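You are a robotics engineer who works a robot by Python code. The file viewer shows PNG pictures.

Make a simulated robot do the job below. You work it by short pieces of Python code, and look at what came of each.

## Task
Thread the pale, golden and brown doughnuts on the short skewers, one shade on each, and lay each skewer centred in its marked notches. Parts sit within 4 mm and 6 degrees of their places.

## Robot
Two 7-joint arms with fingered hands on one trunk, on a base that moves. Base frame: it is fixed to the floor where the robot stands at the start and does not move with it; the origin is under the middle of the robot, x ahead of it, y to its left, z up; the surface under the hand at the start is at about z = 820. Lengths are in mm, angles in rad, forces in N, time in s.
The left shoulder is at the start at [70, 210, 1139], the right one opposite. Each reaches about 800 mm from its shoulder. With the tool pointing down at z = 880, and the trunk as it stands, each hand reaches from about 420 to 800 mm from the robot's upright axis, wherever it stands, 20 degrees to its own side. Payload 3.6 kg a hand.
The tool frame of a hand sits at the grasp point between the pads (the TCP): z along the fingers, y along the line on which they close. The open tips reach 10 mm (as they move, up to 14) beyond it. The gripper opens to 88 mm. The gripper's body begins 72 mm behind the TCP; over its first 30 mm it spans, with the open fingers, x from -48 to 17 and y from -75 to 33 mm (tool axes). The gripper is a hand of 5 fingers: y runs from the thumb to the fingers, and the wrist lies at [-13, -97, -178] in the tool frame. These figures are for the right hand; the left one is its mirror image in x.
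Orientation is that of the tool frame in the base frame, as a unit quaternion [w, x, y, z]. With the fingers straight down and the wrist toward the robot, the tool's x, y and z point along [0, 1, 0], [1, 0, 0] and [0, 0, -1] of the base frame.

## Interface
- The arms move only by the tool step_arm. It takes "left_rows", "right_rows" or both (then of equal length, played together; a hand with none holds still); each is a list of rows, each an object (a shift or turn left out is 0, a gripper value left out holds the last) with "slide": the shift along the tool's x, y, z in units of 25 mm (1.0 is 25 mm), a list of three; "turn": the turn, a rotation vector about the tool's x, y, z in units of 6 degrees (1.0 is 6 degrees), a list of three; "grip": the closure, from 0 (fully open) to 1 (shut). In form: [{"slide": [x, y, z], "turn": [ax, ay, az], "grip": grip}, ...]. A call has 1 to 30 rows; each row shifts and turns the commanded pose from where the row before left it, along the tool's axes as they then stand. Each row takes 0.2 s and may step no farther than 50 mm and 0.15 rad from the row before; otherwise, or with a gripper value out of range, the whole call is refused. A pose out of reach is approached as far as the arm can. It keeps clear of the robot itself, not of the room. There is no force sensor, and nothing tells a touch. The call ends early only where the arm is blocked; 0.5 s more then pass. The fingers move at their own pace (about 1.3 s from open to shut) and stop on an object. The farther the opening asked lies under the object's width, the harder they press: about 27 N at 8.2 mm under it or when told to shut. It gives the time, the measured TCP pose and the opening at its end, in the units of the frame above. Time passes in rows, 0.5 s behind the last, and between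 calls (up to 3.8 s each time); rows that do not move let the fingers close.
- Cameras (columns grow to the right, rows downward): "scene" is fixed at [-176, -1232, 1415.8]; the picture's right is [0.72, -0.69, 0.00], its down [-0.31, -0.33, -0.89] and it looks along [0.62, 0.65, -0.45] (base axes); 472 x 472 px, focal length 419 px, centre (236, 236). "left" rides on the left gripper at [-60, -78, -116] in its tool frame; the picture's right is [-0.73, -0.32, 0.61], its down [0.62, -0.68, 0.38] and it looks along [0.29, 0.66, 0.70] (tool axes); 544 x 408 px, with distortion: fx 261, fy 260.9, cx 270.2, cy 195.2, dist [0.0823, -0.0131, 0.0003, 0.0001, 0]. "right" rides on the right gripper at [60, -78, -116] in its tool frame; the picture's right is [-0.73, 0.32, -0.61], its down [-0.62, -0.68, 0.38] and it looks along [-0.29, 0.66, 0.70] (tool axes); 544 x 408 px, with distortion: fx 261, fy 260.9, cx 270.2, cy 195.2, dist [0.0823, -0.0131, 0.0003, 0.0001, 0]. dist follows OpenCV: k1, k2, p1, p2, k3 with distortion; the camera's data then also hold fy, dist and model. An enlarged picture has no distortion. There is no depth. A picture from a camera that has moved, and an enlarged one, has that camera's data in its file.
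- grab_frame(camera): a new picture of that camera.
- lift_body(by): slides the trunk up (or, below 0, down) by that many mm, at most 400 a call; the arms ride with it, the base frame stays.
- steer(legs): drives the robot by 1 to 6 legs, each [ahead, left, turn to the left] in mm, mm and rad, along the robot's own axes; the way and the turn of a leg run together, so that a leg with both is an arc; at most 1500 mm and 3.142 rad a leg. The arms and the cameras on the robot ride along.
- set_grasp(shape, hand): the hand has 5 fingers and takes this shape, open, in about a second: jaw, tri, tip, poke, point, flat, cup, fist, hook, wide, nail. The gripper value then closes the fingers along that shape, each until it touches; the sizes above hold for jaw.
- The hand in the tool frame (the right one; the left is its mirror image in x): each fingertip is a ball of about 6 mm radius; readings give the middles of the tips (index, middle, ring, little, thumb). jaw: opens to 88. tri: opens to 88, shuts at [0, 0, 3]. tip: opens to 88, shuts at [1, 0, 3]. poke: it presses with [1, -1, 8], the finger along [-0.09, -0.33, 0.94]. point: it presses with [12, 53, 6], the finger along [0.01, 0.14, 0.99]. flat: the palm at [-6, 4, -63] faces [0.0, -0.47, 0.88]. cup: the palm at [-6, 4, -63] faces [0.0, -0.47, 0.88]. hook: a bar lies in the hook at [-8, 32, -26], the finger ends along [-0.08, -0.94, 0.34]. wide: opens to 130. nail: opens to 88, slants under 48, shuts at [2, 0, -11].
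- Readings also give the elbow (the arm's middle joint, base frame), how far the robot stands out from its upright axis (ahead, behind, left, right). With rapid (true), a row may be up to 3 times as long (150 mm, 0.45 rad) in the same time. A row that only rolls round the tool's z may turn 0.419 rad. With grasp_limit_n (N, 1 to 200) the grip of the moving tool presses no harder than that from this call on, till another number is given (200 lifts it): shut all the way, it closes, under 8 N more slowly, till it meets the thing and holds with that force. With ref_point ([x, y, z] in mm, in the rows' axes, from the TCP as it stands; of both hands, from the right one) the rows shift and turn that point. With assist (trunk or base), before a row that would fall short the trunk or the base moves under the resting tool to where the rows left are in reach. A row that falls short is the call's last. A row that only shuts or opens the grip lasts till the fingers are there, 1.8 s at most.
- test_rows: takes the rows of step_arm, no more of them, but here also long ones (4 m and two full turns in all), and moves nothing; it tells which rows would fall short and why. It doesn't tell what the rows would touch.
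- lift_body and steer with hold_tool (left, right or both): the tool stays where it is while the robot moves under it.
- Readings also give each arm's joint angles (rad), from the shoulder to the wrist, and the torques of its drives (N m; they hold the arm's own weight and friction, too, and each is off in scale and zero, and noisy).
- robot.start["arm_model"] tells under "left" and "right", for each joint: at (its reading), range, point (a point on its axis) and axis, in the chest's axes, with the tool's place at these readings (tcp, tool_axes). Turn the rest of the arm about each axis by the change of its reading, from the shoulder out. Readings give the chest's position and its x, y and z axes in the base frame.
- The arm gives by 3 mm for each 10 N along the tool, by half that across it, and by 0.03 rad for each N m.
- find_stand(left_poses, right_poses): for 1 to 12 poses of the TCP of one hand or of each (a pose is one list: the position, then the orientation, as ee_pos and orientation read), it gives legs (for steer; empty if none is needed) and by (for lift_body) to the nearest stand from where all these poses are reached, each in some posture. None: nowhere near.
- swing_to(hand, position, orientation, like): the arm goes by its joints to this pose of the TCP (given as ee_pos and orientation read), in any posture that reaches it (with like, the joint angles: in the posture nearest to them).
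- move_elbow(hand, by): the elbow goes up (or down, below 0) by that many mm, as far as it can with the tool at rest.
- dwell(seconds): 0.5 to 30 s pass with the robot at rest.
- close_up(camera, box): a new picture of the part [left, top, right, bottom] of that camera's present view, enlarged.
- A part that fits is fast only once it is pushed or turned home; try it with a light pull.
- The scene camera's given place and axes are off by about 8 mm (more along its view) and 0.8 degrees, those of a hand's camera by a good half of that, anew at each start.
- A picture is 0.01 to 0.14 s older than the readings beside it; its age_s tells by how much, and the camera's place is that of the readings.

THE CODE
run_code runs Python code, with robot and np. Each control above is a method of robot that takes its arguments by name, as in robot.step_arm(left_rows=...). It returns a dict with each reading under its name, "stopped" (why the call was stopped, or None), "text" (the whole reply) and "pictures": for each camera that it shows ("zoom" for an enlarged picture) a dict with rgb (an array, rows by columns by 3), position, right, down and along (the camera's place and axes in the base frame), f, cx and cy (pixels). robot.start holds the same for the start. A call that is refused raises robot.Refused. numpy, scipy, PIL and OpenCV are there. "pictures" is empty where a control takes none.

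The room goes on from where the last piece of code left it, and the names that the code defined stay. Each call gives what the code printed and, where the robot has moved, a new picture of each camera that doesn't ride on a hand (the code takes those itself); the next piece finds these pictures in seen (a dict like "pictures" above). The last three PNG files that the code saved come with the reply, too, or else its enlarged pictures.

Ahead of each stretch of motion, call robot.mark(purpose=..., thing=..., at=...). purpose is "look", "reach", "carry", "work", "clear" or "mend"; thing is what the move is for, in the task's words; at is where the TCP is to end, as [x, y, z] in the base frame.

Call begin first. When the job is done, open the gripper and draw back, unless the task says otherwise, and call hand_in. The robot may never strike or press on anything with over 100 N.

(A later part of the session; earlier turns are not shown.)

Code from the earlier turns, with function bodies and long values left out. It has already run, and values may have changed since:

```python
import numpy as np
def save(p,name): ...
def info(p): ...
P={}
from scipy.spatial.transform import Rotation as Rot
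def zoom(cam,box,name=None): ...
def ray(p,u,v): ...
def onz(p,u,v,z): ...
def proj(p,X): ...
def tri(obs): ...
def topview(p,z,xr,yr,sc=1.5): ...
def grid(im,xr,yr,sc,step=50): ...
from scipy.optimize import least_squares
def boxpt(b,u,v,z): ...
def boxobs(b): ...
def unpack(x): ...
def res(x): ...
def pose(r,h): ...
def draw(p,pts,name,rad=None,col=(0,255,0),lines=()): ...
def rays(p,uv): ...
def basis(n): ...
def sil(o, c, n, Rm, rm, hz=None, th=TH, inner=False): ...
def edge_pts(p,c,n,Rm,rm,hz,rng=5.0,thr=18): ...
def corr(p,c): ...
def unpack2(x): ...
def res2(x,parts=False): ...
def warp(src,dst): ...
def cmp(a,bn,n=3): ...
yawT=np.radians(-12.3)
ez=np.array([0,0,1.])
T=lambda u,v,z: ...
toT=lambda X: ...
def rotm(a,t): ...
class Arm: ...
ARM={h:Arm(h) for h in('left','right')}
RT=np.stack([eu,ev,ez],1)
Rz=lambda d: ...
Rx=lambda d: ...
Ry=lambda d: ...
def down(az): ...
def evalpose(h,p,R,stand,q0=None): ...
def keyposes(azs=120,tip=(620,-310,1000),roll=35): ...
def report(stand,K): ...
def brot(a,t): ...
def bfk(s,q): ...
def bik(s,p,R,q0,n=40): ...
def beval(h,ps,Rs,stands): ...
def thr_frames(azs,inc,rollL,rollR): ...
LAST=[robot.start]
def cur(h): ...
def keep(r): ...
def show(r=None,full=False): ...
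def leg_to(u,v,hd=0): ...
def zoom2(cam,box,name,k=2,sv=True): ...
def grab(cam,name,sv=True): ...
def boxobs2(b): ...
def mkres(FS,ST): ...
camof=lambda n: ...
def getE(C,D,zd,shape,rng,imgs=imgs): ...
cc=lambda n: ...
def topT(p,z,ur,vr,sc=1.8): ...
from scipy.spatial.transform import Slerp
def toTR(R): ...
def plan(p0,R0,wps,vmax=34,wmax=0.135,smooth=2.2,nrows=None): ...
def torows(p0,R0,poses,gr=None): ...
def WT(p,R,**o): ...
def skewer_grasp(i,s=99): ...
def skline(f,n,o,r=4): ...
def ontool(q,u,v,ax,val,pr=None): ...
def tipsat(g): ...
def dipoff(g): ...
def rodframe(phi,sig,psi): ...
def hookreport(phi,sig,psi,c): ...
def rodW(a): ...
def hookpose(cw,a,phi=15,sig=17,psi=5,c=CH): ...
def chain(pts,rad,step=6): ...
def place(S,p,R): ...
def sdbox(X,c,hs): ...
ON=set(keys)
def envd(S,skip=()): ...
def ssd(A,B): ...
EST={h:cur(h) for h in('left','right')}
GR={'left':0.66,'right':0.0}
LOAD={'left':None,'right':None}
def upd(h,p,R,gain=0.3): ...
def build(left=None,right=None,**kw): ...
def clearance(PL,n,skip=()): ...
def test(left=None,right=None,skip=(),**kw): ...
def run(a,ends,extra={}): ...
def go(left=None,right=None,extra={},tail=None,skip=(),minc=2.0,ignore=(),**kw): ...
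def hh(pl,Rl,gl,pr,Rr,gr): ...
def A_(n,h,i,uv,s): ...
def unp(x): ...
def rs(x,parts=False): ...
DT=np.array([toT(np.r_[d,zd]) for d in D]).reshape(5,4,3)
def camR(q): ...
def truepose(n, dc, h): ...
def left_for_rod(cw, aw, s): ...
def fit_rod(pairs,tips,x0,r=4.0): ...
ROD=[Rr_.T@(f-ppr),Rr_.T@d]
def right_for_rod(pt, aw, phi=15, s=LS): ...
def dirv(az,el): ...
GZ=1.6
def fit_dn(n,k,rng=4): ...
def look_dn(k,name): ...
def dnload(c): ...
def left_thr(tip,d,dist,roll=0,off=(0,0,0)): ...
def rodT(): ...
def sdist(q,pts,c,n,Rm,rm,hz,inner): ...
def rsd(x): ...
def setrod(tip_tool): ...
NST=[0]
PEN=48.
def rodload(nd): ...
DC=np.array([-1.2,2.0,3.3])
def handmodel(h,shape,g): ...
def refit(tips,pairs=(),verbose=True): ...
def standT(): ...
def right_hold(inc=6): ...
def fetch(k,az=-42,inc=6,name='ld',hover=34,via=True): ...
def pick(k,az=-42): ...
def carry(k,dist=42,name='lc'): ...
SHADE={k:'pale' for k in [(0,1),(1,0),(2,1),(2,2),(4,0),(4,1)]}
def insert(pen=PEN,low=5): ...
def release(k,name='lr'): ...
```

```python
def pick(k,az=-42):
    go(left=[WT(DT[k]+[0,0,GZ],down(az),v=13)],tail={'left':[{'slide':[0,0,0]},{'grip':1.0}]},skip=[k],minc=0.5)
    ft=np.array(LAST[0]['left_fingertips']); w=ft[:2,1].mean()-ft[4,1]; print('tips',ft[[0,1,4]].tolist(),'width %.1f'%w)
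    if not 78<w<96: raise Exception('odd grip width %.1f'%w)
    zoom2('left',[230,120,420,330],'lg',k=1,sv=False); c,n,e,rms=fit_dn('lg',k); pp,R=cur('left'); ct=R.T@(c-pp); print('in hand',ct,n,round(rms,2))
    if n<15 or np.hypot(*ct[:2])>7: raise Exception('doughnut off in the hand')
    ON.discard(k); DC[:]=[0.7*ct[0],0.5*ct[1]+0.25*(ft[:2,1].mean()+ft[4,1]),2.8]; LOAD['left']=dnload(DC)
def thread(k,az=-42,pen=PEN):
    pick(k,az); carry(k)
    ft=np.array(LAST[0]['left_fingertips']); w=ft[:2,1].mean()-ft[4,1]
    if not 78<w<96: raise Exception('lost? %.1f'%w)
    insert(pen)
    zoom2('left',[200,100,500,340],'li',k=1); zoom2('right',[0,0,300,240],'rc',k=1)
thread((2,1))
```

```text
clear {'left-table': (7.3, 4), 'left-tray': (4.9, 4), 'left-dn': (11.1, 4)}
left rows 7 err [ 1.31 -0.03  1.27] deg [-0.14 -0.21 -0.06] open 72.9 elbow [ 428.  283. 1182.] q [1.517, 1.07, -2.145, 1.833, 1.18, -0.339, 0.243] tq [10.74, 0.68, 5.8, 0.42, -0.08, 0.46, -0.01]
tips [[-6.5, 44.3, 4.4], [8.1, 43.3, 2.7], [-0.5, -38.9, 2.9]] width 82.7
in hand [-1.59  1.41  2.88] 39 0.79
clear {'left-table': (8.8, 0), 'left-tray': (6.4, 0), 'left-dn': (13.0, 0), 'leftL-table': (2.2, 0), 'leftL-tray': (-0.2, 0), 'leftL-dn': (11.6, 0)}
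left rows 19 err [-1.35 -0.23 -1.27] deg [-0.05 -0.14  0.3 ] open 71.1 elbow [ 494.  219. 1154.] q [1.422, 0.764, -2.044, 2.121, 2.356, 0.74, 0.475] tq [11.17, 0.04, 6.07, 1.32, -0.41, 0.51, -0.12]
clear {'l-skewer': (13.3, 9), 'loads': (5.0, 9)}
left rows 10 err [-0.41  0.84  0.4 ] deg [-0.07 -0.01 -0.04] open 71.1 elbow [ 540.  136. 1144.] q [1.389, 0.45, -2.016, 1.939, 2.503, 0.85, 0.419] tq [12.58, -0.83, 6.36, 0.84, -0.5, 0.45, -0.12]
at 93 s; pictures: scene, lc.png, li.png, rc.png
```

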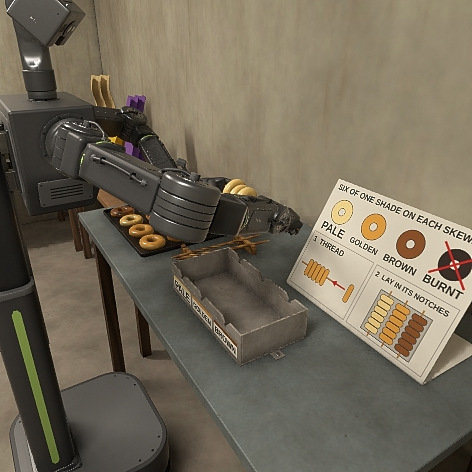

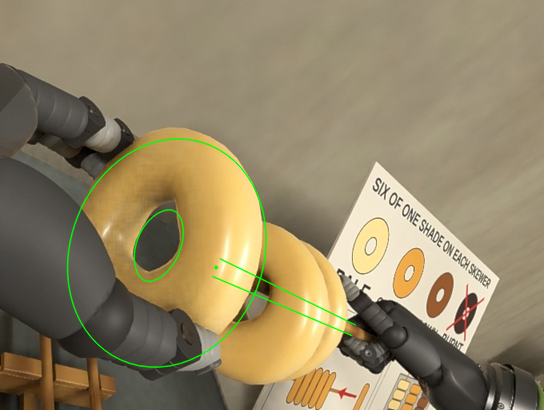

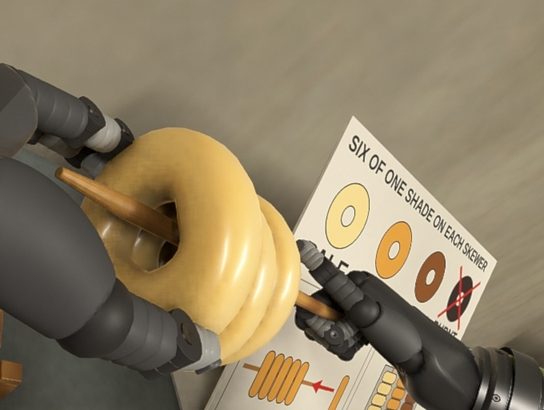

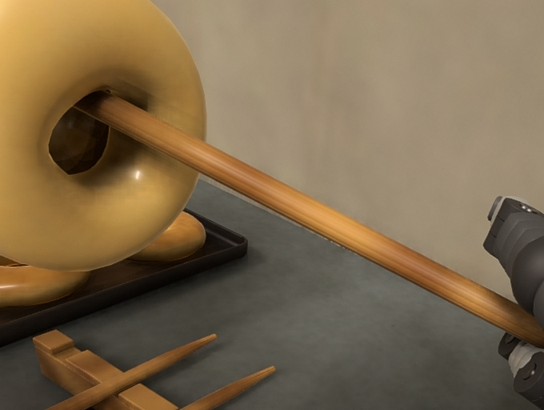

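```python
def release(k,name='lr'):
    tipT,dT=rodT(); robot.mark(purpose='clear',thing=SHADE[k]+' doughnut',at=T(*left_thr(tipT,dT,24)[0]).tolist())
    LOAD['left']=None; GR['left']=0.14; NST[0]+=1; LOAD['right']=rodload(NST[0])
    p0,R0=EST['left']
    a,W,PL,n=build(left=[(p0+RT@dT*20,R0,dict(v=12)),(p0+RT@dT*72,R0,dict(v=26))])
    a['left_rows']=[{'grip':0.0}]+a['left_rows']
    run(a,{'left':W['left'][-1][:2]})
    zoom2('left',[260,200,400,305],name,k=1); zoom2('right',[0,0,300,240],'rr',k=1)
    uv=proj(cc('scene0'),T(*tipT))[0]; zoom2('scene',[uv[0]-30,uv[1]-40,uv[0]+50,uv[1]+40],'sr',k=1); print(LAST[0]['right_fingertips'])
release((2,1))
```

```text
left rows 7 err [ 1.36 -0.38  0.21] deg [0.11 0.08 0.03] open 87.6 elbow [ 509.  201. 1153.] q [1.414, 0.686, -2.049, 2.073, 2.377, 0.773, 0.476] tq [11.42, 0.81, 6.06, 1.14, -0.54, 0.33, -0.09]
[[7.2, -1.4, -55.1], [-7.9, -2.0, -58.0], [-22.8, -3.9, -63.4], [-37.7, -3.1, -60.5], [32.6, 44.0, -36.4]]
at 97 s; pictures: scene, lr.png, rr.png, sr.png
```

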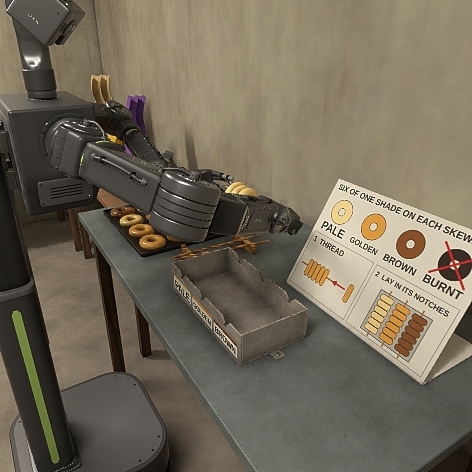

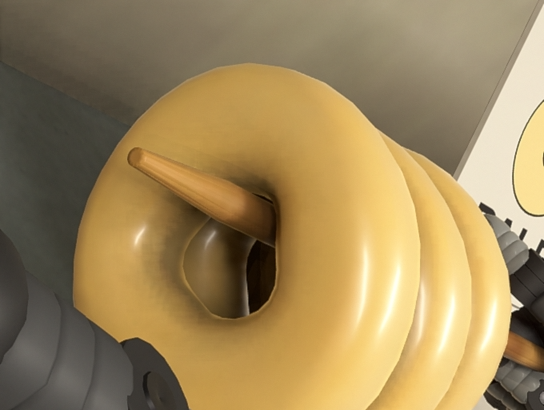

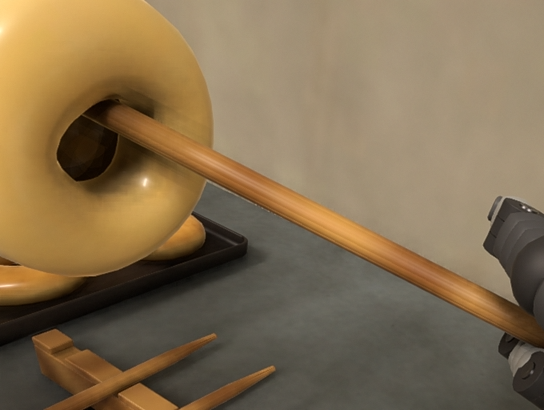

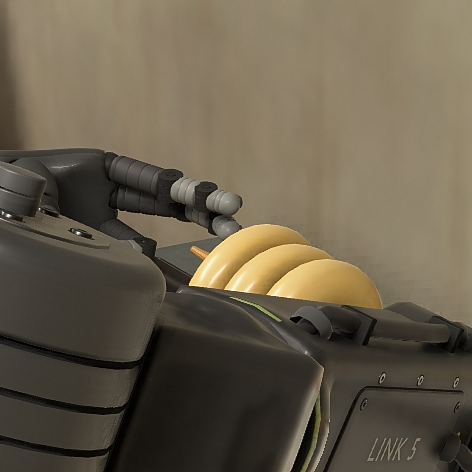

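```python
refit([('lr',135,157),('sr',193,249)],[('rr',(475,281),(475,314))])
LOAD['right']=rodload(NST[0])
rel=fetch((2,2))
assert np.hypot(*rel[:2])<6
thread((2,2))
```

```text
tip moved (tool) [-3.14  4.55  6.5 ] pivot [  7.52   6.63 -46.33] slant 23.8 yaw 3.0 s at pivot 59.4 res 0.78 tipT [ 686.58 -243.91 1012.55] elev 4.9
Traceback (most recent call last):
  File "code70", line 4, in <module>
    rel=fetch((2,2))
  File "code63", line 17, in fetch
    go(left=wl,right=wr,minc=5,skip=[k])
    ~~^^^^^^^^^^^^^^^^^^^^^^^^^^^^^^^^^^
  File "code40", line 96, in go
    if 'every row is in reach' not in t: raise Exception(t)
                                         ^^^^^^^^^^^^^^^^^^
Exception: left hand would fall short: row 12, 13, 14, 15 (row 12: joint 3, 5 at its end (1 is at the shoulder); short by 4.0 mm and 0.052 rad; another posture of the arm reaches the last pose; with assist the robot looks for a place from which the rows are in reach)
left fingertips at the last pose, as now bent (base frame): [[672.0, -231.0, 869.0], [686.0, -223.0, 868.0], [664.0, -170.0, 918.0], [670.0, -163.0, 923.0], [621.0, -145.0, 870.0]]
right fingertips at the last pose, as now bent (base frame): [[585.0, -625.0, 997.0], [585.0, -639.0, 992.0], [581.0, -655.0, 989.0], [586.0, -667.0, 980.0], [630.0, -598.0, 1008.0]]
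at 97 s; pictures: scene
```

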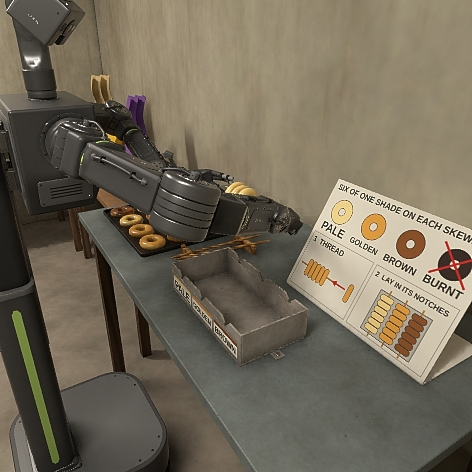

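```python
def chestpose():
    r=LAST[0]; return np.array(r['chest position']),np.array(r['chest axes']).T
def emu(h,q,poses,ch=None,lam=0.05,kn=0.0,wts=None,sub=2,lim=0.0):
    s=ARM[h]; pc,Rc=ch or chestpose(); q=np.array(q,float); mid=s.rg.mean(1); hw=(s.rg[:,1]-s.rg[:,0])/2; out=[]; worst=0
    W=np.ones(7) if wts is None else np.array(wts)
    for p,R in poses:
        p=Rc.T@(p-pc); R=Rc.T@R
        for it in range(8):
            pp,RR,pts,axs=s.fk(q); e=np.r_[(p-pp)/300,Rot.from_matrix(R@RR.T).as_rotvec()]
            J=np.vstack([np.cross(axs,pp-pts).T/300,axs.T])*W
            Ji=J.T@np.linalg.inv(J@J.T+lam**2*np.eye(6)); dq=Ji@e
            if it<4: z=(q-mid)/hw; dq+=(np.eye(7)-np.linalg.pinv(J)@J)@(-kn*z-lim*z**7)
            q=np.clip(q+W*dq*min(1,.15/np.abs(dq).max()),s.rg[:,0],s.rg[:,1])
        worst=max(worst,np.linalg.norm(e)*300); out.append(np.r_[q,(Rc@pts[3]+pc)[2]])
    return np.array(out),worst
def fkw(h,q,ch=None):
    pc,Rc=ch or chestpose(); p,R,_,_=ARM[h].fk(np.array(q)); return pc+Rc@p,Rc@R
def fetchpath(p0,R0,k,az,dT):
    tgt=DT[k]+[0,0,34]; return plan(p0,R0,[(p0+RT@dT*22,R0,dict(v=24)),WT(tgt+[0,0,32],down(az)),WT(tgt,down(az),v=20)])[0]
def carrypath(p0,R0,tipT,dT):
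    return plan(p0,R0,[(p0+ez*14,R0,dict(v=12)),(p0+ez*50,R0,dict(v=26)),WT(*left_thr(tipT,dT,87)),WT(*left_thr(tipT,dT,42),v=24)])[0]
tipT,dT=rodT()
cases=[('f',[0.848,0.757,-1.405,2.044,2.501,0.447,0.016],(4,0),[1.257,0.62,-1.47,0.595,2.061,-0.899,-1.033]),('f',[0.963,0.771,-1.515,2.077,2.555,0.534,0.017],(2,1),[1.77,1.066,-2.349,1.909,1.26,-0.333,0.262]),
('c',[1.199,0.51,-1.407,0.382,2.094,-0.916,-1.18],None,[0.977,0.834,-1.515,2.115,2.552,0.508,0.031]),('c',[1.517,1.07,-2.145,1.833,1.18,-0.339,0.243],None,[1.422,0.764,-2.044,2.121,2.356,0.74,0.475])]
for kw in (dict(),dict(lam=.15),dict(kn=.02),dict(lim=.05),dict(lim=.2),dict(wts=[1,1,1,1,.5,.5,.5])):
    print(kw)
    for t,q0,k,q1 in cases:
        p0,R0=fkw('left',q0); ps=fetchpath(p0,R0,k,-42,dT) if t=='f' else carrypath(p0,R0,tipT,dT)
        o,w=emu('left',q0,ps,**kw); print('  ',o[-1],round(w,1),'diff',o[-1,:7]-q1)
```

```text
{}
   [   1.28    0.6    -1.55    0.56    2.15   -0.89   -1.07 1129.46] 0.0 diff [ 0.02 -0.02 -0.08 -0.04  0.08  0.01 -0.03]
   [   2.24    0.81   -2.57    2.07    2.62    0.11   -0.87 1326.84] 284.1 diff [ 0.47 -0.26 -0.22  0.16  1.36  0.44 -1.14]
   [   0.85    0.81   -1.38    2.05    2.54    0.39   -0.01 1056.87] 0.0 diff [-0.13 -0.02  0.14 -0.07 -0.01 -0.12 -0.04]
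   [   1.03    0.82   -1.59    2.05    2.39    0.47    0.23 1086.57] 0.0 diff [-0.4   0.06  0.46 -0.07  0.04 -0.27 -0.25]
{'lam': 0.15}
   [   1.28    0.6    -1.55    0.56    2.14   -0.89   -1.07 1129.36] 0.1 diff [ 0.02 -0.02 -0.08 -0.04  0.08  0.01 -0.03]
   [   2.17    0.81   -2.57    1.99    2.33    0.05   -0.58 1312.73] 224.5 diff [ 0.4  -0.25 -0.22  0.08  1.07  0.39 -0.85]
   [   0.84    0.81   -1.37    2.05    2.54    0.39   -0.02 1056.21] 0.4 diff [-0.13 -0.02  0.14 -0.07 -0.01 -0.12 -0.05]
   [   1.07    0.82   -1.64    2.05    2.37    0.49    0.28 1094.14] 0.4 diff [-0.35  0.06  0.4  -0.07  0.01 -0.25 -0.2 ]
{'kn': 0.02}
   [   1.15    0.57   -1.08    0.56    1.72   -1.     -1.02 1108.09] 0.0 diff [-0.11 -0.05  0.39 -0.04 -0.34 -0.1   0.02]
   [   2.33    0.8    -2.57    2.16    2.42    0.14   -0.69 1344.4 ] 329.0 diff [ 0.56 -0.26 -0.22  0.25  1.16  0.48 -0.95]
   [   1.09    0.82   -1.66    2.05    2.36    0.5     0.3  1097.35] 0.8 diff [ 0.11 -0.01 -0.15 -0.07 -0.2  -0.    0.27]
   [   1.14    0.81   -1.73    2.05    2.33    0.53    0.36 1106.47] 0.2 diff [-0.28  0.05  0.32 -0.07 -0.03 -0.21 -0.12]
{'lim': 0.05}
   [   1.22    0.59   -1.34    0.56    1.95   -0.94   -1.04 1119.7 ] 0.0 diff [-0.04 -0.03  0.13 -0.04 -0.11 -0.04 -0.  ]
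   [   2.34    0.8    -2.57    2.17    2.4     0.15   -0.67 1346.53] 336.5 diff [ 0.57 -0.26 -0.22  0.26  1.14  0.48 -0.94]
   [   1.      0.82   -1.56    2.05    2.41    0.46    0.2  1082.95] 0.0 diff [ 0.03 -0.01 -0.05 -0.07 -0.15 -0.05  0.17]
   [   1.15    0.81   -1.73    2.05    2.33    0.53    0.36 1107.05] 0.0 diff [-0.27  0.05  0.31 -0.07 -0.03 -0.21 -0.12]
{'lim': 0.2}
   [   1.16    0.58   -1.13    0.56    1.76   -0.99   -1.02 1110.42] 0.0 diff [-0.09 -0.04  0.34 -0.04 -0.3  -0.09  0.02]
   [   1.38    1.15   -1.86    1.9     1.26   -0.52    0.11 1170.49] 0.0 diff [-0.39  0.09  0.49 -0.01  0.   -0.19 -0.15]
   [   1.16    0.81   -1.74    2.05    2.32    0.54    0.37 1108.83] 0.0 diff [ 0.18 -0.02 -0.23 -0.07 -0.23  0.03  0.34]
   [   1.21    0.81   -1.8     2.05    2.3     0.56    0.41 1116.96] 0.3 diff [-0.22  0.04  0.24 -0.07 -0.05 -0.18 -0.06]
{'wts': [1, 1, 1, 1, 0.5, 0.5, 0.5]}
   [   1.27    0.6    -1.52    0.56    2.12   -0.9    -1.06 1128.14] 0.0 diff [ 0.01 -0.02 -0.05 -0.04  0.06  0.   -0.03]
   [   2.37    0.78   -2.57    2.18    2.27    0.17   -0.53 1353.63] 330.4 diff [ 0.6  -0.29 -0.22  0.27  1.01  0.5  -0.79]
   [   0.89    0.82   -1.42    2.05    2.5     0.41    0.05 1063.79] 0.0 diff [-0.09 -0.02  0.09 -0.07 -0.05 -0.1   0.02]
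   [   1.17    0.81   -1.76    2.05    2.32    0.55    0.38 1111.37] 0.0 diff [-0.25  0.05  0.28 -0.07 -0.04 -0.19 -0.09]
at 97 s; pictures: none, as the robot has not moved
```

```python
def move_base(u,v,hd=0):
    x0,y0,t0=LAST[0]['robot x, y, heading']; lg=leg_to(u,v,hd); print('leg',lg)
    r=keep(robot.steer(legs=[lg])); x1,y1,t1=r['robot x, y, heading']; dR=Rz(np.degrees(t1-t0))
    for h in('left','right'):
        p,R=EST[h]; p=dR@(p-[x0,y0,0])+[x1,y1,0]; R=dR@R; print(h,'after drive',toT(cur(h)[0]-p)); upd(h,p,R,0.3)
    print('stand',standT(),np.degrees(t1-yawT),r['stopped'])
    if r['stopped']: raise Exception(r['stopped'])
def ikz(h,p,R,q,zel):
    # posture for a pose with the elbow at height zel (base frame), from the seed q
    s=ARM[h]; pc,Rc=chestpose(); pl=Rc.T@(p-pc); Rl=Rc.T@R
    def rs(q):
        pp,RR,pts,_=s.fk(q); return np.r_[(pp-pl),300*Rot.from_matrix(RR@Rl.T).as_rotvec(),0.05*(pts[3][2]+pc[2]-zel)]
    return least_squares(rs,np.clip(q,s.rg[:,0]+.05,s.rg[:,1]-.05),bounds=(s.rg[:,0]+.04,s.rg[:,1]-.04)).x
def shaped(pA,RA,pB,RB,dyaw,dp=0):
    # two via points on the straight line, the hand yawed by dyaw on the way
    sl=Slerp([0,1],Rot.from_matrix([RA,RB])); return [(pA+(pB-pA)*t+dp*w*ez,Rz(dyaw*w)@sl(t).as_matrix(),{}) for t,w in((1/3,.87),(2/3,.87))]
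def choose(pre,pA,RA,pB,RB,post,zel,q0=None,start=None):
    q0=q0 or LAST[0]['left_joint angles']; best=None
    for dy in (0,-8,8,-16,16,-24,-32):
        wl=pre+shaped(pA,RA,pB,RB,dy)+[(pB,RB,{})]+post; ps=plan(*(start or EST['left']),wl)[0]; c=0; zs_=[]
        for kw in (dict(lim=.05),dict(lam=.15)):
            o,w=emu('left',q0,ps,**kw); trav=np.abs(np.diff(o[:,:7],axis=0)).sum(); c+=w+abs(o[-1,7]-zel)/25+trav+abs(dy)/40; zs_.append(round(o[-1,7]))
        if best is None or c<best[0]: best=(c,dy,wl,zs_,o[-1,:7])
    print('via yaw',best[1],'elbow z',best[3],best[4]); return best[2]
def fetch(k,az=-42,inc=6,name='ld',hover=34,via=True,dry=False):
    p0,R0=EST['left']; tipT,dT=rodT(); Rg=RT@down(az); tgt=T(*DT[k])+hover*ez
    pA=p0+RT@dT*22 if via else p0
    wl=choose([(pA,R0,dict(v=24))] if via else [],pA,R0,tgt+32*ez,Rg,[(tgt,Rg,dict(v=20))],1130)
    wr=None
    if inc is not None: wr=[(*EST['right'],dict(t=2)),WT(*right_hold(inc),t=6)]
    if dry: return test(left=wl,right=wr,skip=[k])
    robot.mark(purpose='reach',thing=SHADE[k]+' doughnut',at=T(*DT[k]).tolist())
    go(left=wl,right=wr,minc=5,skip=[k])
    rel=look_dn(k,name)
    EST['left']=(EST['left'][0]+0.7*(T(*DT[k])-rel-EST['left'][0]),EST['left'][1])
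    assert np.hypot(*rel[:2])<7
    return rel
def carry(k,dist=42,name='lc'):
    tipT,dT=rodT(); robot.mark(purpose='carry',thing=SHADE[k]+' doughnut',at=T(*left_thr(tipT,dT,-PEN)[0]).tolist())
    p0,R0=EST['left']; B=WT(*left_thr(tipT,dT,dist+45))
    wl=choose([(p0+14*ez,R0,dict(v=12)),(p0+50*ez,R0,dict(v=26))],p0+50*ez,R0,B[0],B[1],[WT(*left_thr(tipT,dT,dist),v=24)],1070)
    go(left=wl,minc=3,ignore=('leftL-tray','leftL-table','left-rim','left-tray'))
    upd('left',*EST['left'],gain=0.5)
    zoom2('left',[200,100,500,340],name,k=1,sv=False); q=cc(name); pp,R=cur('left'); pe,Re=EST['left']
    th=np.linspace(0,2*np.pi,73); c=pp+R@DC
    f=pp+R@Re.T@(T(*tipT)-pe); d=R@Re.T@RT@dT
    draw(q,[f],name,lines=[sil(q['position'],c,R[:,2],26.7,13.4,12,th),sil(q['position'],c,R[:,2],26.7,13.4,12,th,inner=True)]+skline(f,f-200*d,q['position']))
robot.mark(purpose='reach',thing='pale doughnut',at=T(*DT[2,2]).tolist())
move_base(25,-200)
for k in [(2,2),(1,0),(0,1)]: fetch(k,dry=True)
zoom2('right',[0,0,300,240],'rr',k=1); zoom2('left',[260,200,400,305],'lr',k=1);
```

```text
leg [-169.78735392395052, -9.937824657023226, 0.0]
left after drive [0.31 3.94 0.65]
right after drive [-1.84  4.08  1.03]
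stand [  26.12 -205.25    0.  ] 0.8408440973835363 None
via yaw 0 elbow z [1147, 1157] [ 1.43  0.53 -1.87  1.09  1.85 -0.56 -0.33]
rows 18 every row is in reach {'left-dn': (25.3, 17)}
via yaw 8 elbow z [1162, 1173] [ 1.43  1.07 -1.88  1.38  2.06 -0.58 -0.75]
rows 18 every row is in reach {'left-dn': (25.4, 17)}
via yaw -8 elbow z [1150, 1172] [ 1.38  1.22 -1.87  1.95  1.25 -0.51  0.1 ]
rows 18 every row is in reach {'left-rim': (29.8, 17), 'left-dn': (25.3, 17)}
at 99 s; pictures: scene, rr.png, lr.png
```

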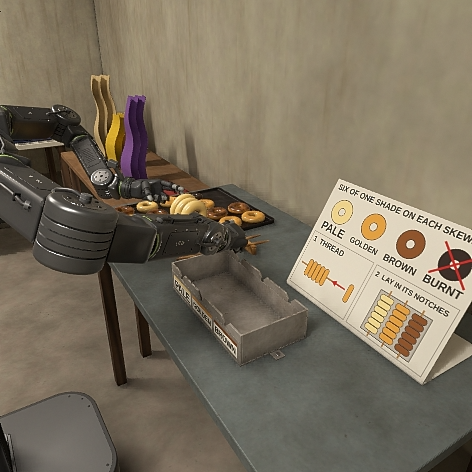

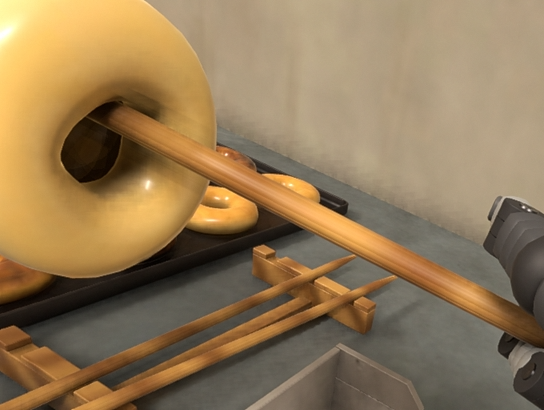

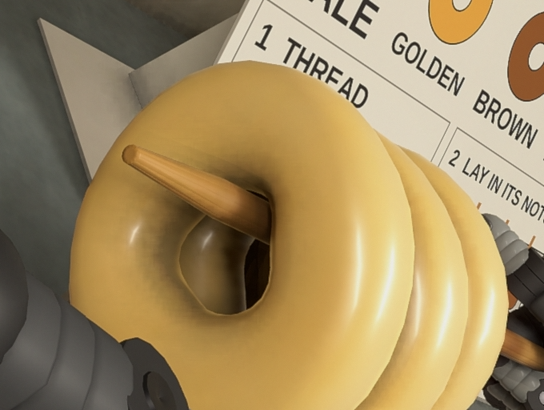

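```python
def sync(g=0.8):
    e=np.mean([cur(h)[0]-EST[h][0] for h in EST],0)
    for h in EST: EST[h]=(EST[h][0]+g*e,EST[h][1])
sync()
rel=fetch((2,2))
thread((2,2))
```

```text
via yaw 0 elbow z [1146, 1156] [ 1.42  0.53 -1.86  1.09  1.84 -0.56 -0.33]
clear {'left-dn': (25.3, 17)}
left rows 18 err [1.41 0.67 0.27] deg [ 0.1   0.06 -0.06] open 87.6 elbow [ 361.  150. 1147.] q [1.386, 0.543, -1.791, 1.086, 1.778, -0.59, -0.321] tq [16.15, 0.64, 5.69, -0.33, 0.15, 0.47, -0.03]
right rows 18 err [ 0.99  0.33 -1.75] deg [-0.03  0.18  0.05] open 0.0 elbow [ 180. -704. 1169.] q [1.107, 1.386, -1.517, 1.845, 1.976, -0.176, -0.091] tq [8.88, 4.2, 6.69, 1.38, 0.17, 0.74, 0.18]
doughnut (2, 2) n 51 rms 0.98 seen-map [-1.27  0.56  0.  ] rel to hand [ -2.68  -0.1  -34.27] est rel [ -0.42  -0.2  -34.08]
clear {'left-table': (7.3, 4), 'left-tray': (4.9, 4), 'left-dn': (12.3, 4)}
left rows 7 err [-0.12  1.56  1.07] deg [ 0.1   0.06 -0.06] open 74.4 elbow [ 364.  141. 1131.] q [1.33, 0.511, -1.803, 1.019, 1.82, -0.541, -0.387] tq [16.45, 0.57, 5.29, -0.18, 0.11, 0.42, -0.04]
tips [[-7.1, 43.9, 3.8], [7.2, 40.0, 2.8], [-1.2, -43.4, 3.5]] width 85.3
in hand [-0.74 -2.7   2.68] 39 0.94
via yaw -16 elbow z [1101, 1067] [ 0.93  0.8  -1.45  2.09  2.61  0.49 -0.05]
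clear {'left-table': (8.7, 0), 'left-tray': (6.3, 0), 'left-dn': (14.3, 0), 'leftL-table': (2.1, 0), 'leftL-tray': (-0.3, 0), 'leftL-dn': (11.9, 0)}
left rows 20 err [-1.3  -0.37 -0.73] deg [-0.08 -0.08 -0.01] open 73.0 elbow [ 279.  215. 1072.] q [0.944, 0.806, -1.489, 2.094, 2.557, 0.501, 0.005] tq [11.03, 1.28, 5.76, 2.63, -0.35, 0.14, -0.1]
clear {'l-skewer': (13.5, 9), 'loads': (5.0, 9)}
left rows 10 err [-0.59  1.07  0.37] deg [ 0.05 -0.17 -0.02] open 73.0 elbow [ 324.  136. 1049.] q [0.97, 0.51, -1.534, 1.911, 2.606, 0.613, -0.065] tq [12.25, -0.93, 5.96, 2.66, -0.4, 0.03, -0.1]
at 113 s; pictures: scene, lc.png, li.png, rc.png
```

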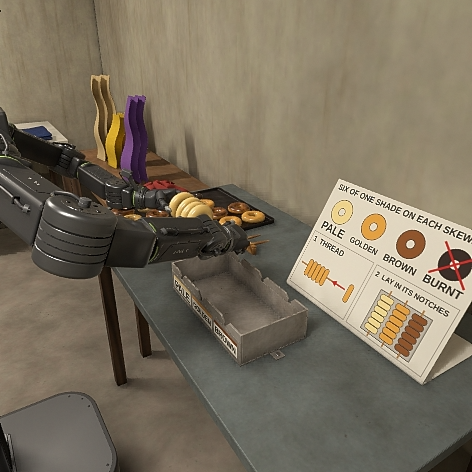

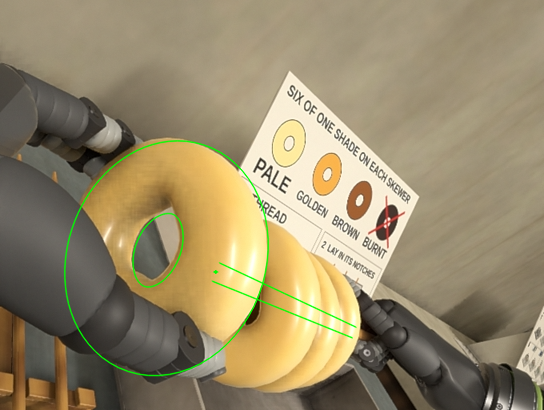

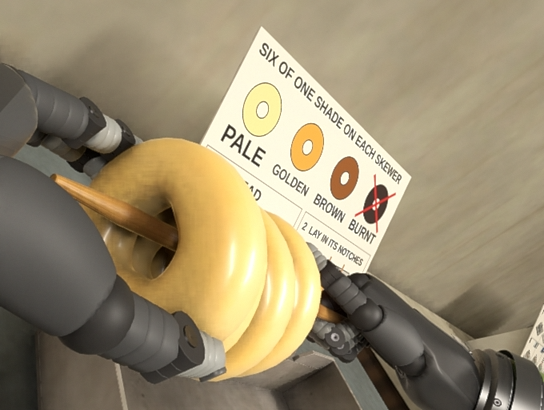

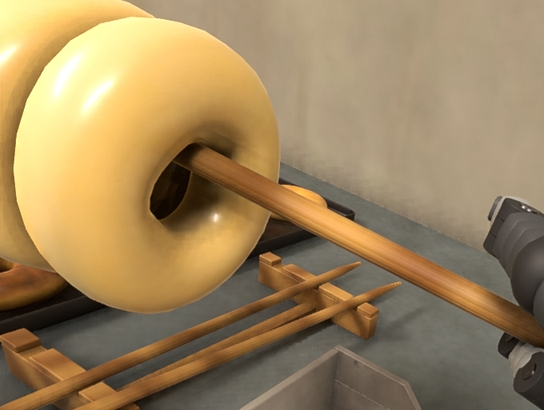

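```python
release((2,2))
```

```text
left rows 7 err [-0.11 -0.42 -0.26] deg [ 0.02 -0.   -0.01] open 87.1 elbow [ 291.  203. 1063.] q [0.944, 0.744, -1.497, 2.056, 2.566, 0.524, -0.014] tq [10.19, 1.65, 6.17, 2.83, -0.49, -0.01, -0.04]
[[6.6, -0.5, -53.5], [-7.9, -2.0, -58.0], [-22.8, -3.9, -63.4], [-36.7, -3.8, -61.2], [32.6, 44.0, -36.4]]
at 116 s; pictures: scene, lr.png, rr.png, sr.png
```

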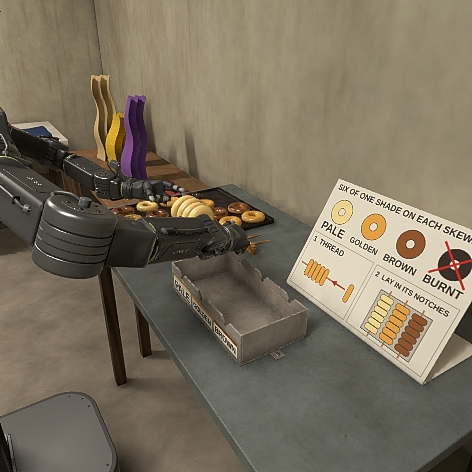

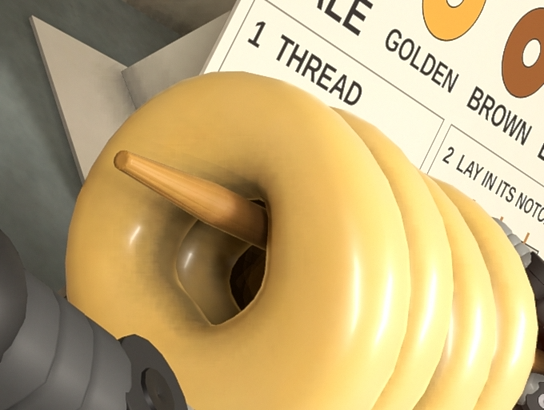

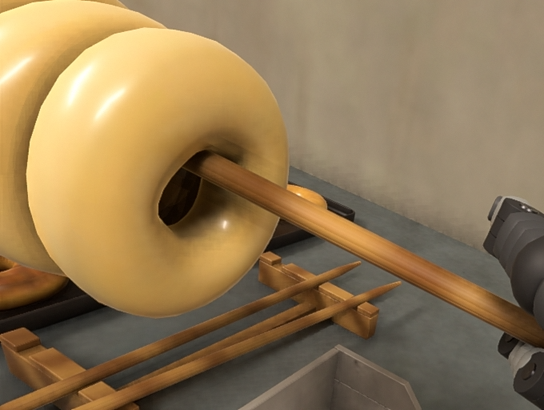

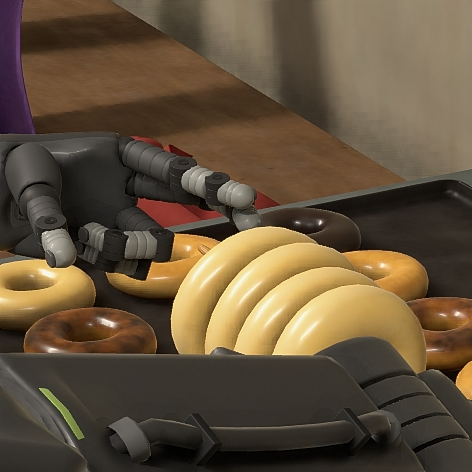

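```python
refit([('lr',121,160),('sr',201,249)],[('rr',(475,282),(475,315))])
LOAD['right']=rodload(NST[0])
def fit_hang(name,outer_pts,inner_pts,s0,rd=None):
    q=cc(name); pr_,Rr_=pose(P[name]['rd'],'right'); f=pr_+Rr_@ROD[0]; d=Rr_@ROD[1]; W=rodW(d)
    def geo(x): return f+W@np.array([x[0],x[1],x[2]]),W@np.array([1,x[3],x[4]])
    def rs(x):
        c,n=geo(x); return np.r_[sdist(q,np.array(outer_pts,float),c,n,26.3,13.3,12,False),sdist(q,np.array(inner_pts,float),c,n,26.3,13.3,12,True) if len(inner_pts) else [],x[1]/1.5,(x[2]-8.5)/1.0,x[3]/.15,x[4]/.15]
    s=least_squares(rs,[s0,0,8.5,0,0],jac=lambda x:np.stack([(rs(x+h)-rs(x-h))/(2*h.sum()) for h in np.diag([.2,.2,.2,.005,.005])],1))
    print(name,'s %.1f side %.1f down %.1f tilt yaw %.1f pitch %.1f rms %.2f'%(*s.x[:3],*np.degrees(s.x[3:]),np.sqrt(np.mean(s.fun**2)))); return s.x
fit_hang('rr',[(26,165),(45,85),(100,40),(160,28),(225,48),(272,95),(289,160),(275,230),(230,290),(160,318),(90,295),(45,240)],[(159,210),(170,182),(165,226)],178)
fit_hang('lr',[(66,250),(85,180),(130,115),(210,72),(290,84),(350,130),(395,200),(409,280),(400,350)],[(268,215),(265,280),(245,312),(215,325),(180,285)],250)
rel=fetch((1,0))
thread((1,0))
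```

```text
tip moved (tool) [-2.8   8.94  5.5 ] pivot [  7.82   7.   -46.59] slant 25.4 yaw 5.3 s at pivot 59.2 res 0.85 tipT [ 522.05 -259.98 1014.29] elev 5.1
rr s 175.5 side -1.6 down 9.1 tilt yaw -1.5 pitch 5.3 rms 0.75
lr s 250.6 side -1.1 down 9.7 tilt yaw -3.9 pitch 3.8 rms 0.72
via yaw -8 elbow z [1136, 1157] [ 1.29  1.09 -1.68  1.39  1.93 -0.64 -0.69]
clear {'left-dn': (25.4, 17)}
left rows 18 err [0.44 0.46 0.37] deg [-0.35 -0.07 -0.06] open 87.1 elbow [ 244.  272. 1146.] q [1.187, 1.093, -1.534, 1.389, 1.869, -0.677, -0.686] tq [11.17, 2.94, 6.43, -0.01, 0.18, 0.45, -0.09]
right rows 18 err [ 0.33  1.88 -0.76] deg [-0.12  0.28 -0.18] open 0.0 elbow [ 179. -701. 1162.] q [0.97, 1.375, -1.372, 1.817, 2.217, -0.208, -0.367] tq [9.02, 6.27, 7.11, 1.25, 0.3, 0.49, 0.2]
doughnut (1, 0) n 50 rms 0.86 seen-map [-0.5   0.02  0.  ] rel to hand [ -0.94  -0.43 -34.37] est rel [ -0.13  -0.14 -34.11]
clear {'left-table': (7.3, 4), 'left-rim': (9.7, 4), 'left-tray': (4.9, 4), 'left-dn': (12.6, 4)}
left rows 7 err [-2.46  0.13 -2.73] deg [-0.35 -0.07 -0.06] open 78.3 elbow [ 247.  263. 1130.] q [1.107, 1.052, -1.518, 1.325, 1.899, -0.628, -0.759] tq [11.84, 4.22, 5.82, 0.62, 0.14, 0.27, 0.0]
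tips [[-6.9, 44.4, 4.6], [6.6, 41.9, 3.0], [-0.8, -43.3, 2.8]] width 86.4
in hand [ 2.16  0.85 -1.13] 46 0.91
via yaw -8 elbow z [1096, 1066] [ 0.9   0.8  -1.43  2.1   2.61  0.49 -0.07]
clear {'left-table': (7.5, 0), 'left-rim': (13.7, 0), 'left-tray': (5.1, 0), 'left-dn': (15.1, 0), 'leftL-table': (0.8, 0), 'leftL-rim': (9.1, 0), 'leftL-tray': (-1.6, 0), 'leftL-dn': (12.9, 0)}
left rows 20 err [-1.08 -3.45 -0.96] deg [0.51 0.32 0.13] open 76.2 elbow [ 281.  215. 1074.] q [0.96, 0.805, -1.496, 2.108, 2.601, 0.518, -0.028] tq [11.17, 1.23, 5.73, 2.87, -0.34, 0.1, -0.12]
clear {'l-skewer': (13.3, 9), 'loads': (5.0, 9)}
left rows 10 err [ 0.88  2.15 -0.59] deg [-0.14  0.09  0.01] open 76.0 elbow [ 325.  139. 1046.] q [0.965, 0.513, -1.524, 1.922, 2.62, 0.616, -0.075] tq [12.23, -0.84, 5.98, 3.13, -0.4, 0.0, -0.13]
at 130 s; pictures: scene, lc.png, li.png, rc.png
```

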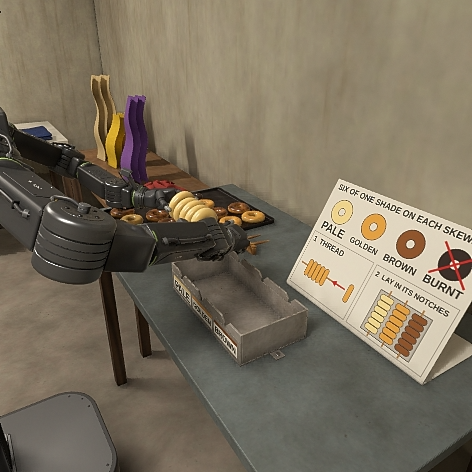

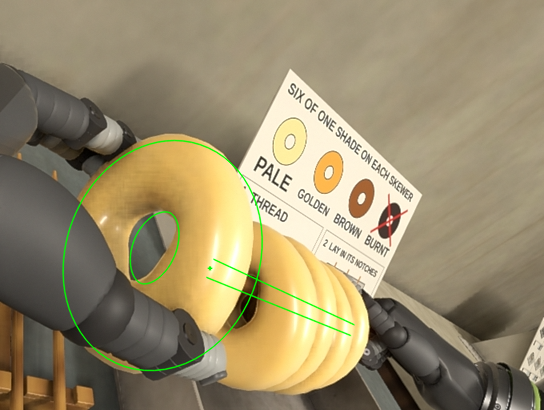

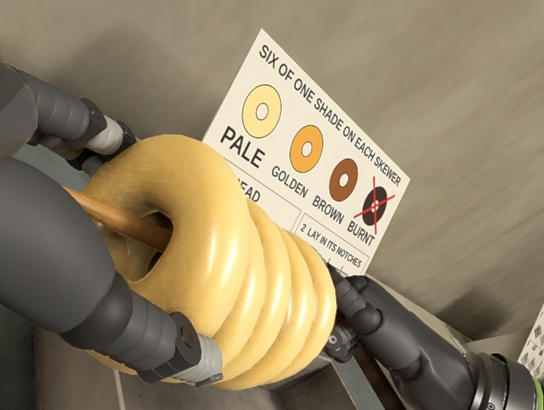

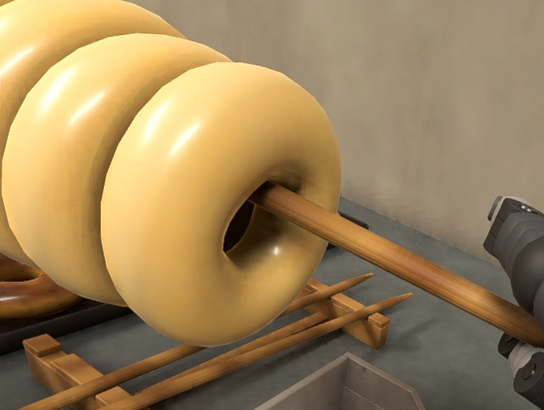

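```python
TD=25.0
release((1,0))
```

```text
left rows 7 err [1.95 0.77 0.49] deg [-0.1   0.06  0.  ] open 87.9 elbow [ 289.  201. 1066.] q [0.939, 0.747, -1.485, 2.061, 2.58, 0.522, -0.023] tq [10.32, 1.8, 6.23, 2.95, -0.46, -0.04, -0.03]
[[6.6, -0.5, -53.5], [-7.9, -2.0, -58.0], [-22.8, -3.9, -63.4], [-36.7, -3.8, -61.2], [32.6, 44.0, -36.4]]
at 133 s; pictures: scene, lr.png, rr.png, sr.png
```

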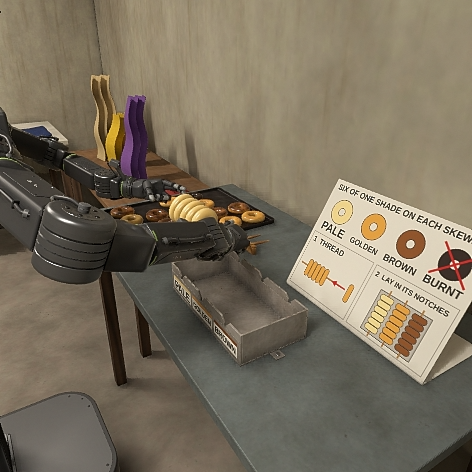

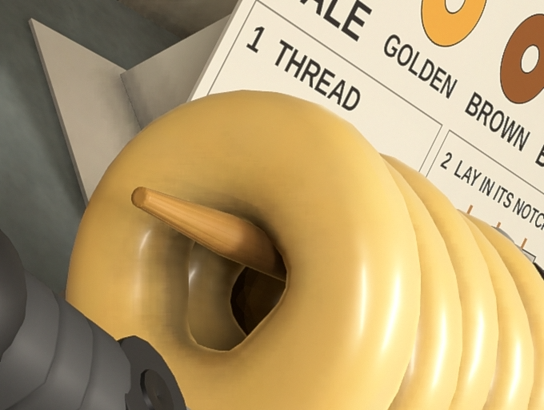

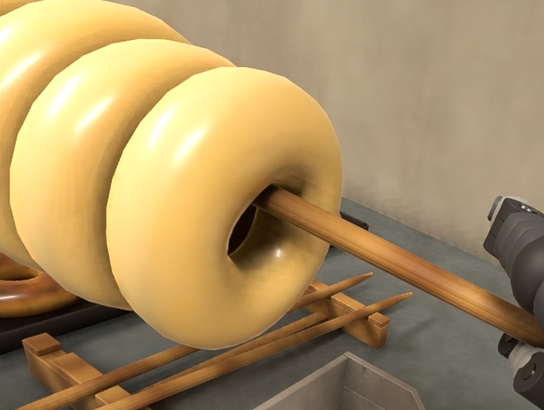

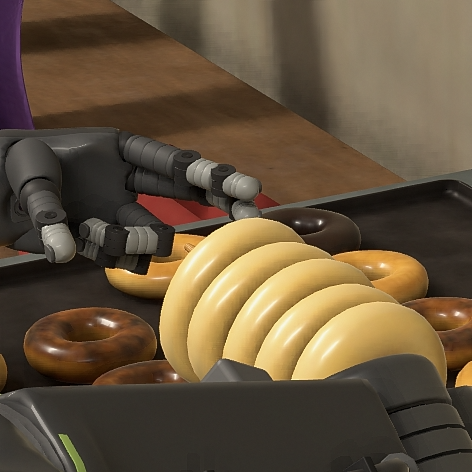

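```python
refit([('lr',138,197),('sr',186,247)],[('rr',(475,283),(475,316))])
LOAD['right']=rodload(NST[0])
fit_hang('rr',[(106,215),(122,150),(170,90),(235,67),(290,82),(330,125),(342,175),(330,245),(290,312),(215,349),(160,335),(120,285)],[(229,245),(240,213),(233,260)],150)
rel=fetch((0,1))
thread((0,1))
```

```text
tip moved (tool) [-2.    2.13  5.05] pivot [  7.76   6.6  -46.17] slant 26.6 yaw 6.0 s at pivot 58.7 res 0.82 tipT [ 515.45 -259.8  1013.29] elev 5.0
rr s 152.6 side -0.3 down 9.5 tilt yaw -2.1 pitch 3.5 rms 0.41
via yaw -24 elbow z [1139, 1159] [ 1.23  1.23 -1.69  1.96  1.23 -0.57  0.08]
clear {'left-rim': (29.8, 18), 'left-dn': (25.3, 18)}
left rows 19 err [-1.8   1.3  -1.73] deg [-0.08 -0.31 -0.06] open 87.9 elbow [ 207.  295. 1151.] q [1.134, 1.237, -1.587, 1.962, 1.223, -0.586, 0.056] tq [9.21, 3.38, 6.15, 1.19, 0.02, 0.46, -0.05]
right rows 19 err [0.32 1.53 0.54] deg [-0.06  0.21 -0.07] open 0.0 elbow [ 176. -701. 1156.] q [0.902, 1.372, -1.292, 1.801, 2.332, -0.239, -0.489] tq [8.75, 6.68, 7.14, 1.27, 0.41, 0.4, 0.23]
doughnut (0, 1) n 52 rms 1.1 seen-map [-2.03 -0.92  0.  ] rel to hand [ -0.23  -2.22 -32.27] est rel [  0.54  -0.39 -33.48]
clear {'left-table': (7.3, 4), 'left-rim': (6.1, 4), 'left-tray': (4.9, 4), 'left-dn': (12.3, 4)}
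left rows 7 err [-0.48 -2.41 -0.43] deg [-0.08 -0.31  0.05] open 74.7 elbow [ 214.  287. 1140.] q [1.1, 1.189, -1.637, 1.897, 1.161, -0.51, 0.084] tq [9.39, 3.65, 6.14, 1.32, 0.01, 0.5, -0.02]
tips [[-7.9, 42.3, 4.2], [8.0, 42.0, 3.4], [-0.4, -42.1, 3.2]] width 84.2
in hand [ 1.04 -1.18  1.17] 40 0.98
via yaw -16 elbow z [1098, 1073] [ 0.95  0.8  -1.49  2.1   2.59  0.5  -0.01]
clear {'left-table': (8.3, 0), 'left-rim': (10.5, 0), 'left-tray': (5.9, 0), 'left-dn': (14.8, 0), 'leftL-table': (1.6, 0), 'leftL-rim': (10.0, 0), 'leftL-tray': (-0.8, 0), 'leftL-dn': (13.2, 0)}
left rows 20 err [-0.04 -1.07  1.27] deg [ 0.06 -0.17  0.02] open 73.1 elbow [ 285.  215. 1076.] q [0.969, 0.803, -1.508, 2.096, 2.564, 0.511, 0.014] tq [11.15, 1.27, 5.81, 2.49, -0.34, 0.15, -0.12]
clear {'l-skewer': (13.4, 9), 'loads': (5.0, 9)}
left rows 10 err [ 0.12 -1.08 -0.44] deg [-0.16  0.09 -0.03] open 73.1 elbow [ 324.  138. 1047.] q [0.965, 0.506, -1.527, 1.916, 2.616, 0.616, -0.073] tq [12.25, -1.11, 5.84, 2.83, -0.39, 0.02, -0.13]
at 147 s; pictures: scene, lc.png, li.png, rc.png
```

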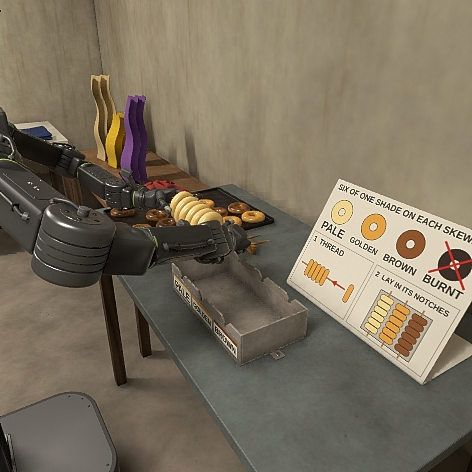

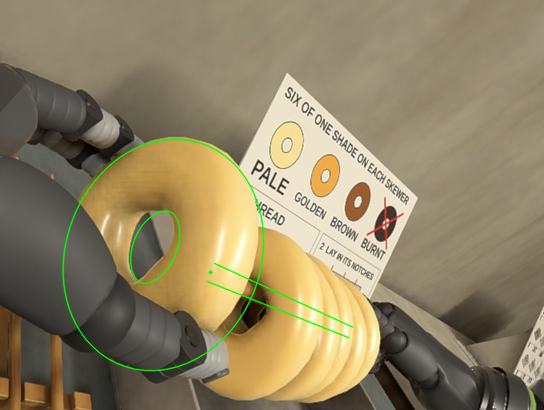

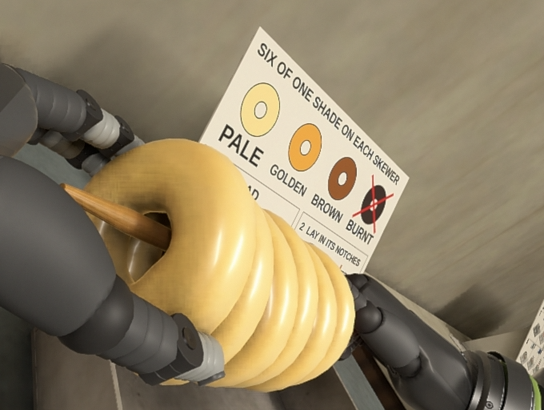

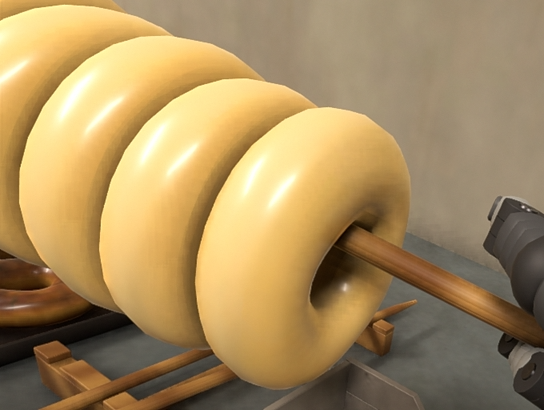

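```python
release((0,1))
```

```text
left rows 7 err [-0.66 -2.05 -1.22] deg [-0.11  0.06 -0.02] open 85.8 elbow [ 291.  198. 1061.] q [0.937, 0.738, -1.489, 2.058, 2.576, 0.525, -0.023] tq [10.44, 1.78, 6.15, 3.22, -0.46, -0.03, -0.04]
[[6.6, -0.5, -53.5], [-7.9, -2.0, -58.0], [-22.8, -3.9, -63.4], [-36.7, -3.8, -61.2], [32.6, 44.0, -36.4]]
at 150 s; pictures: scene, lr.png, rr.png, sr.png
```

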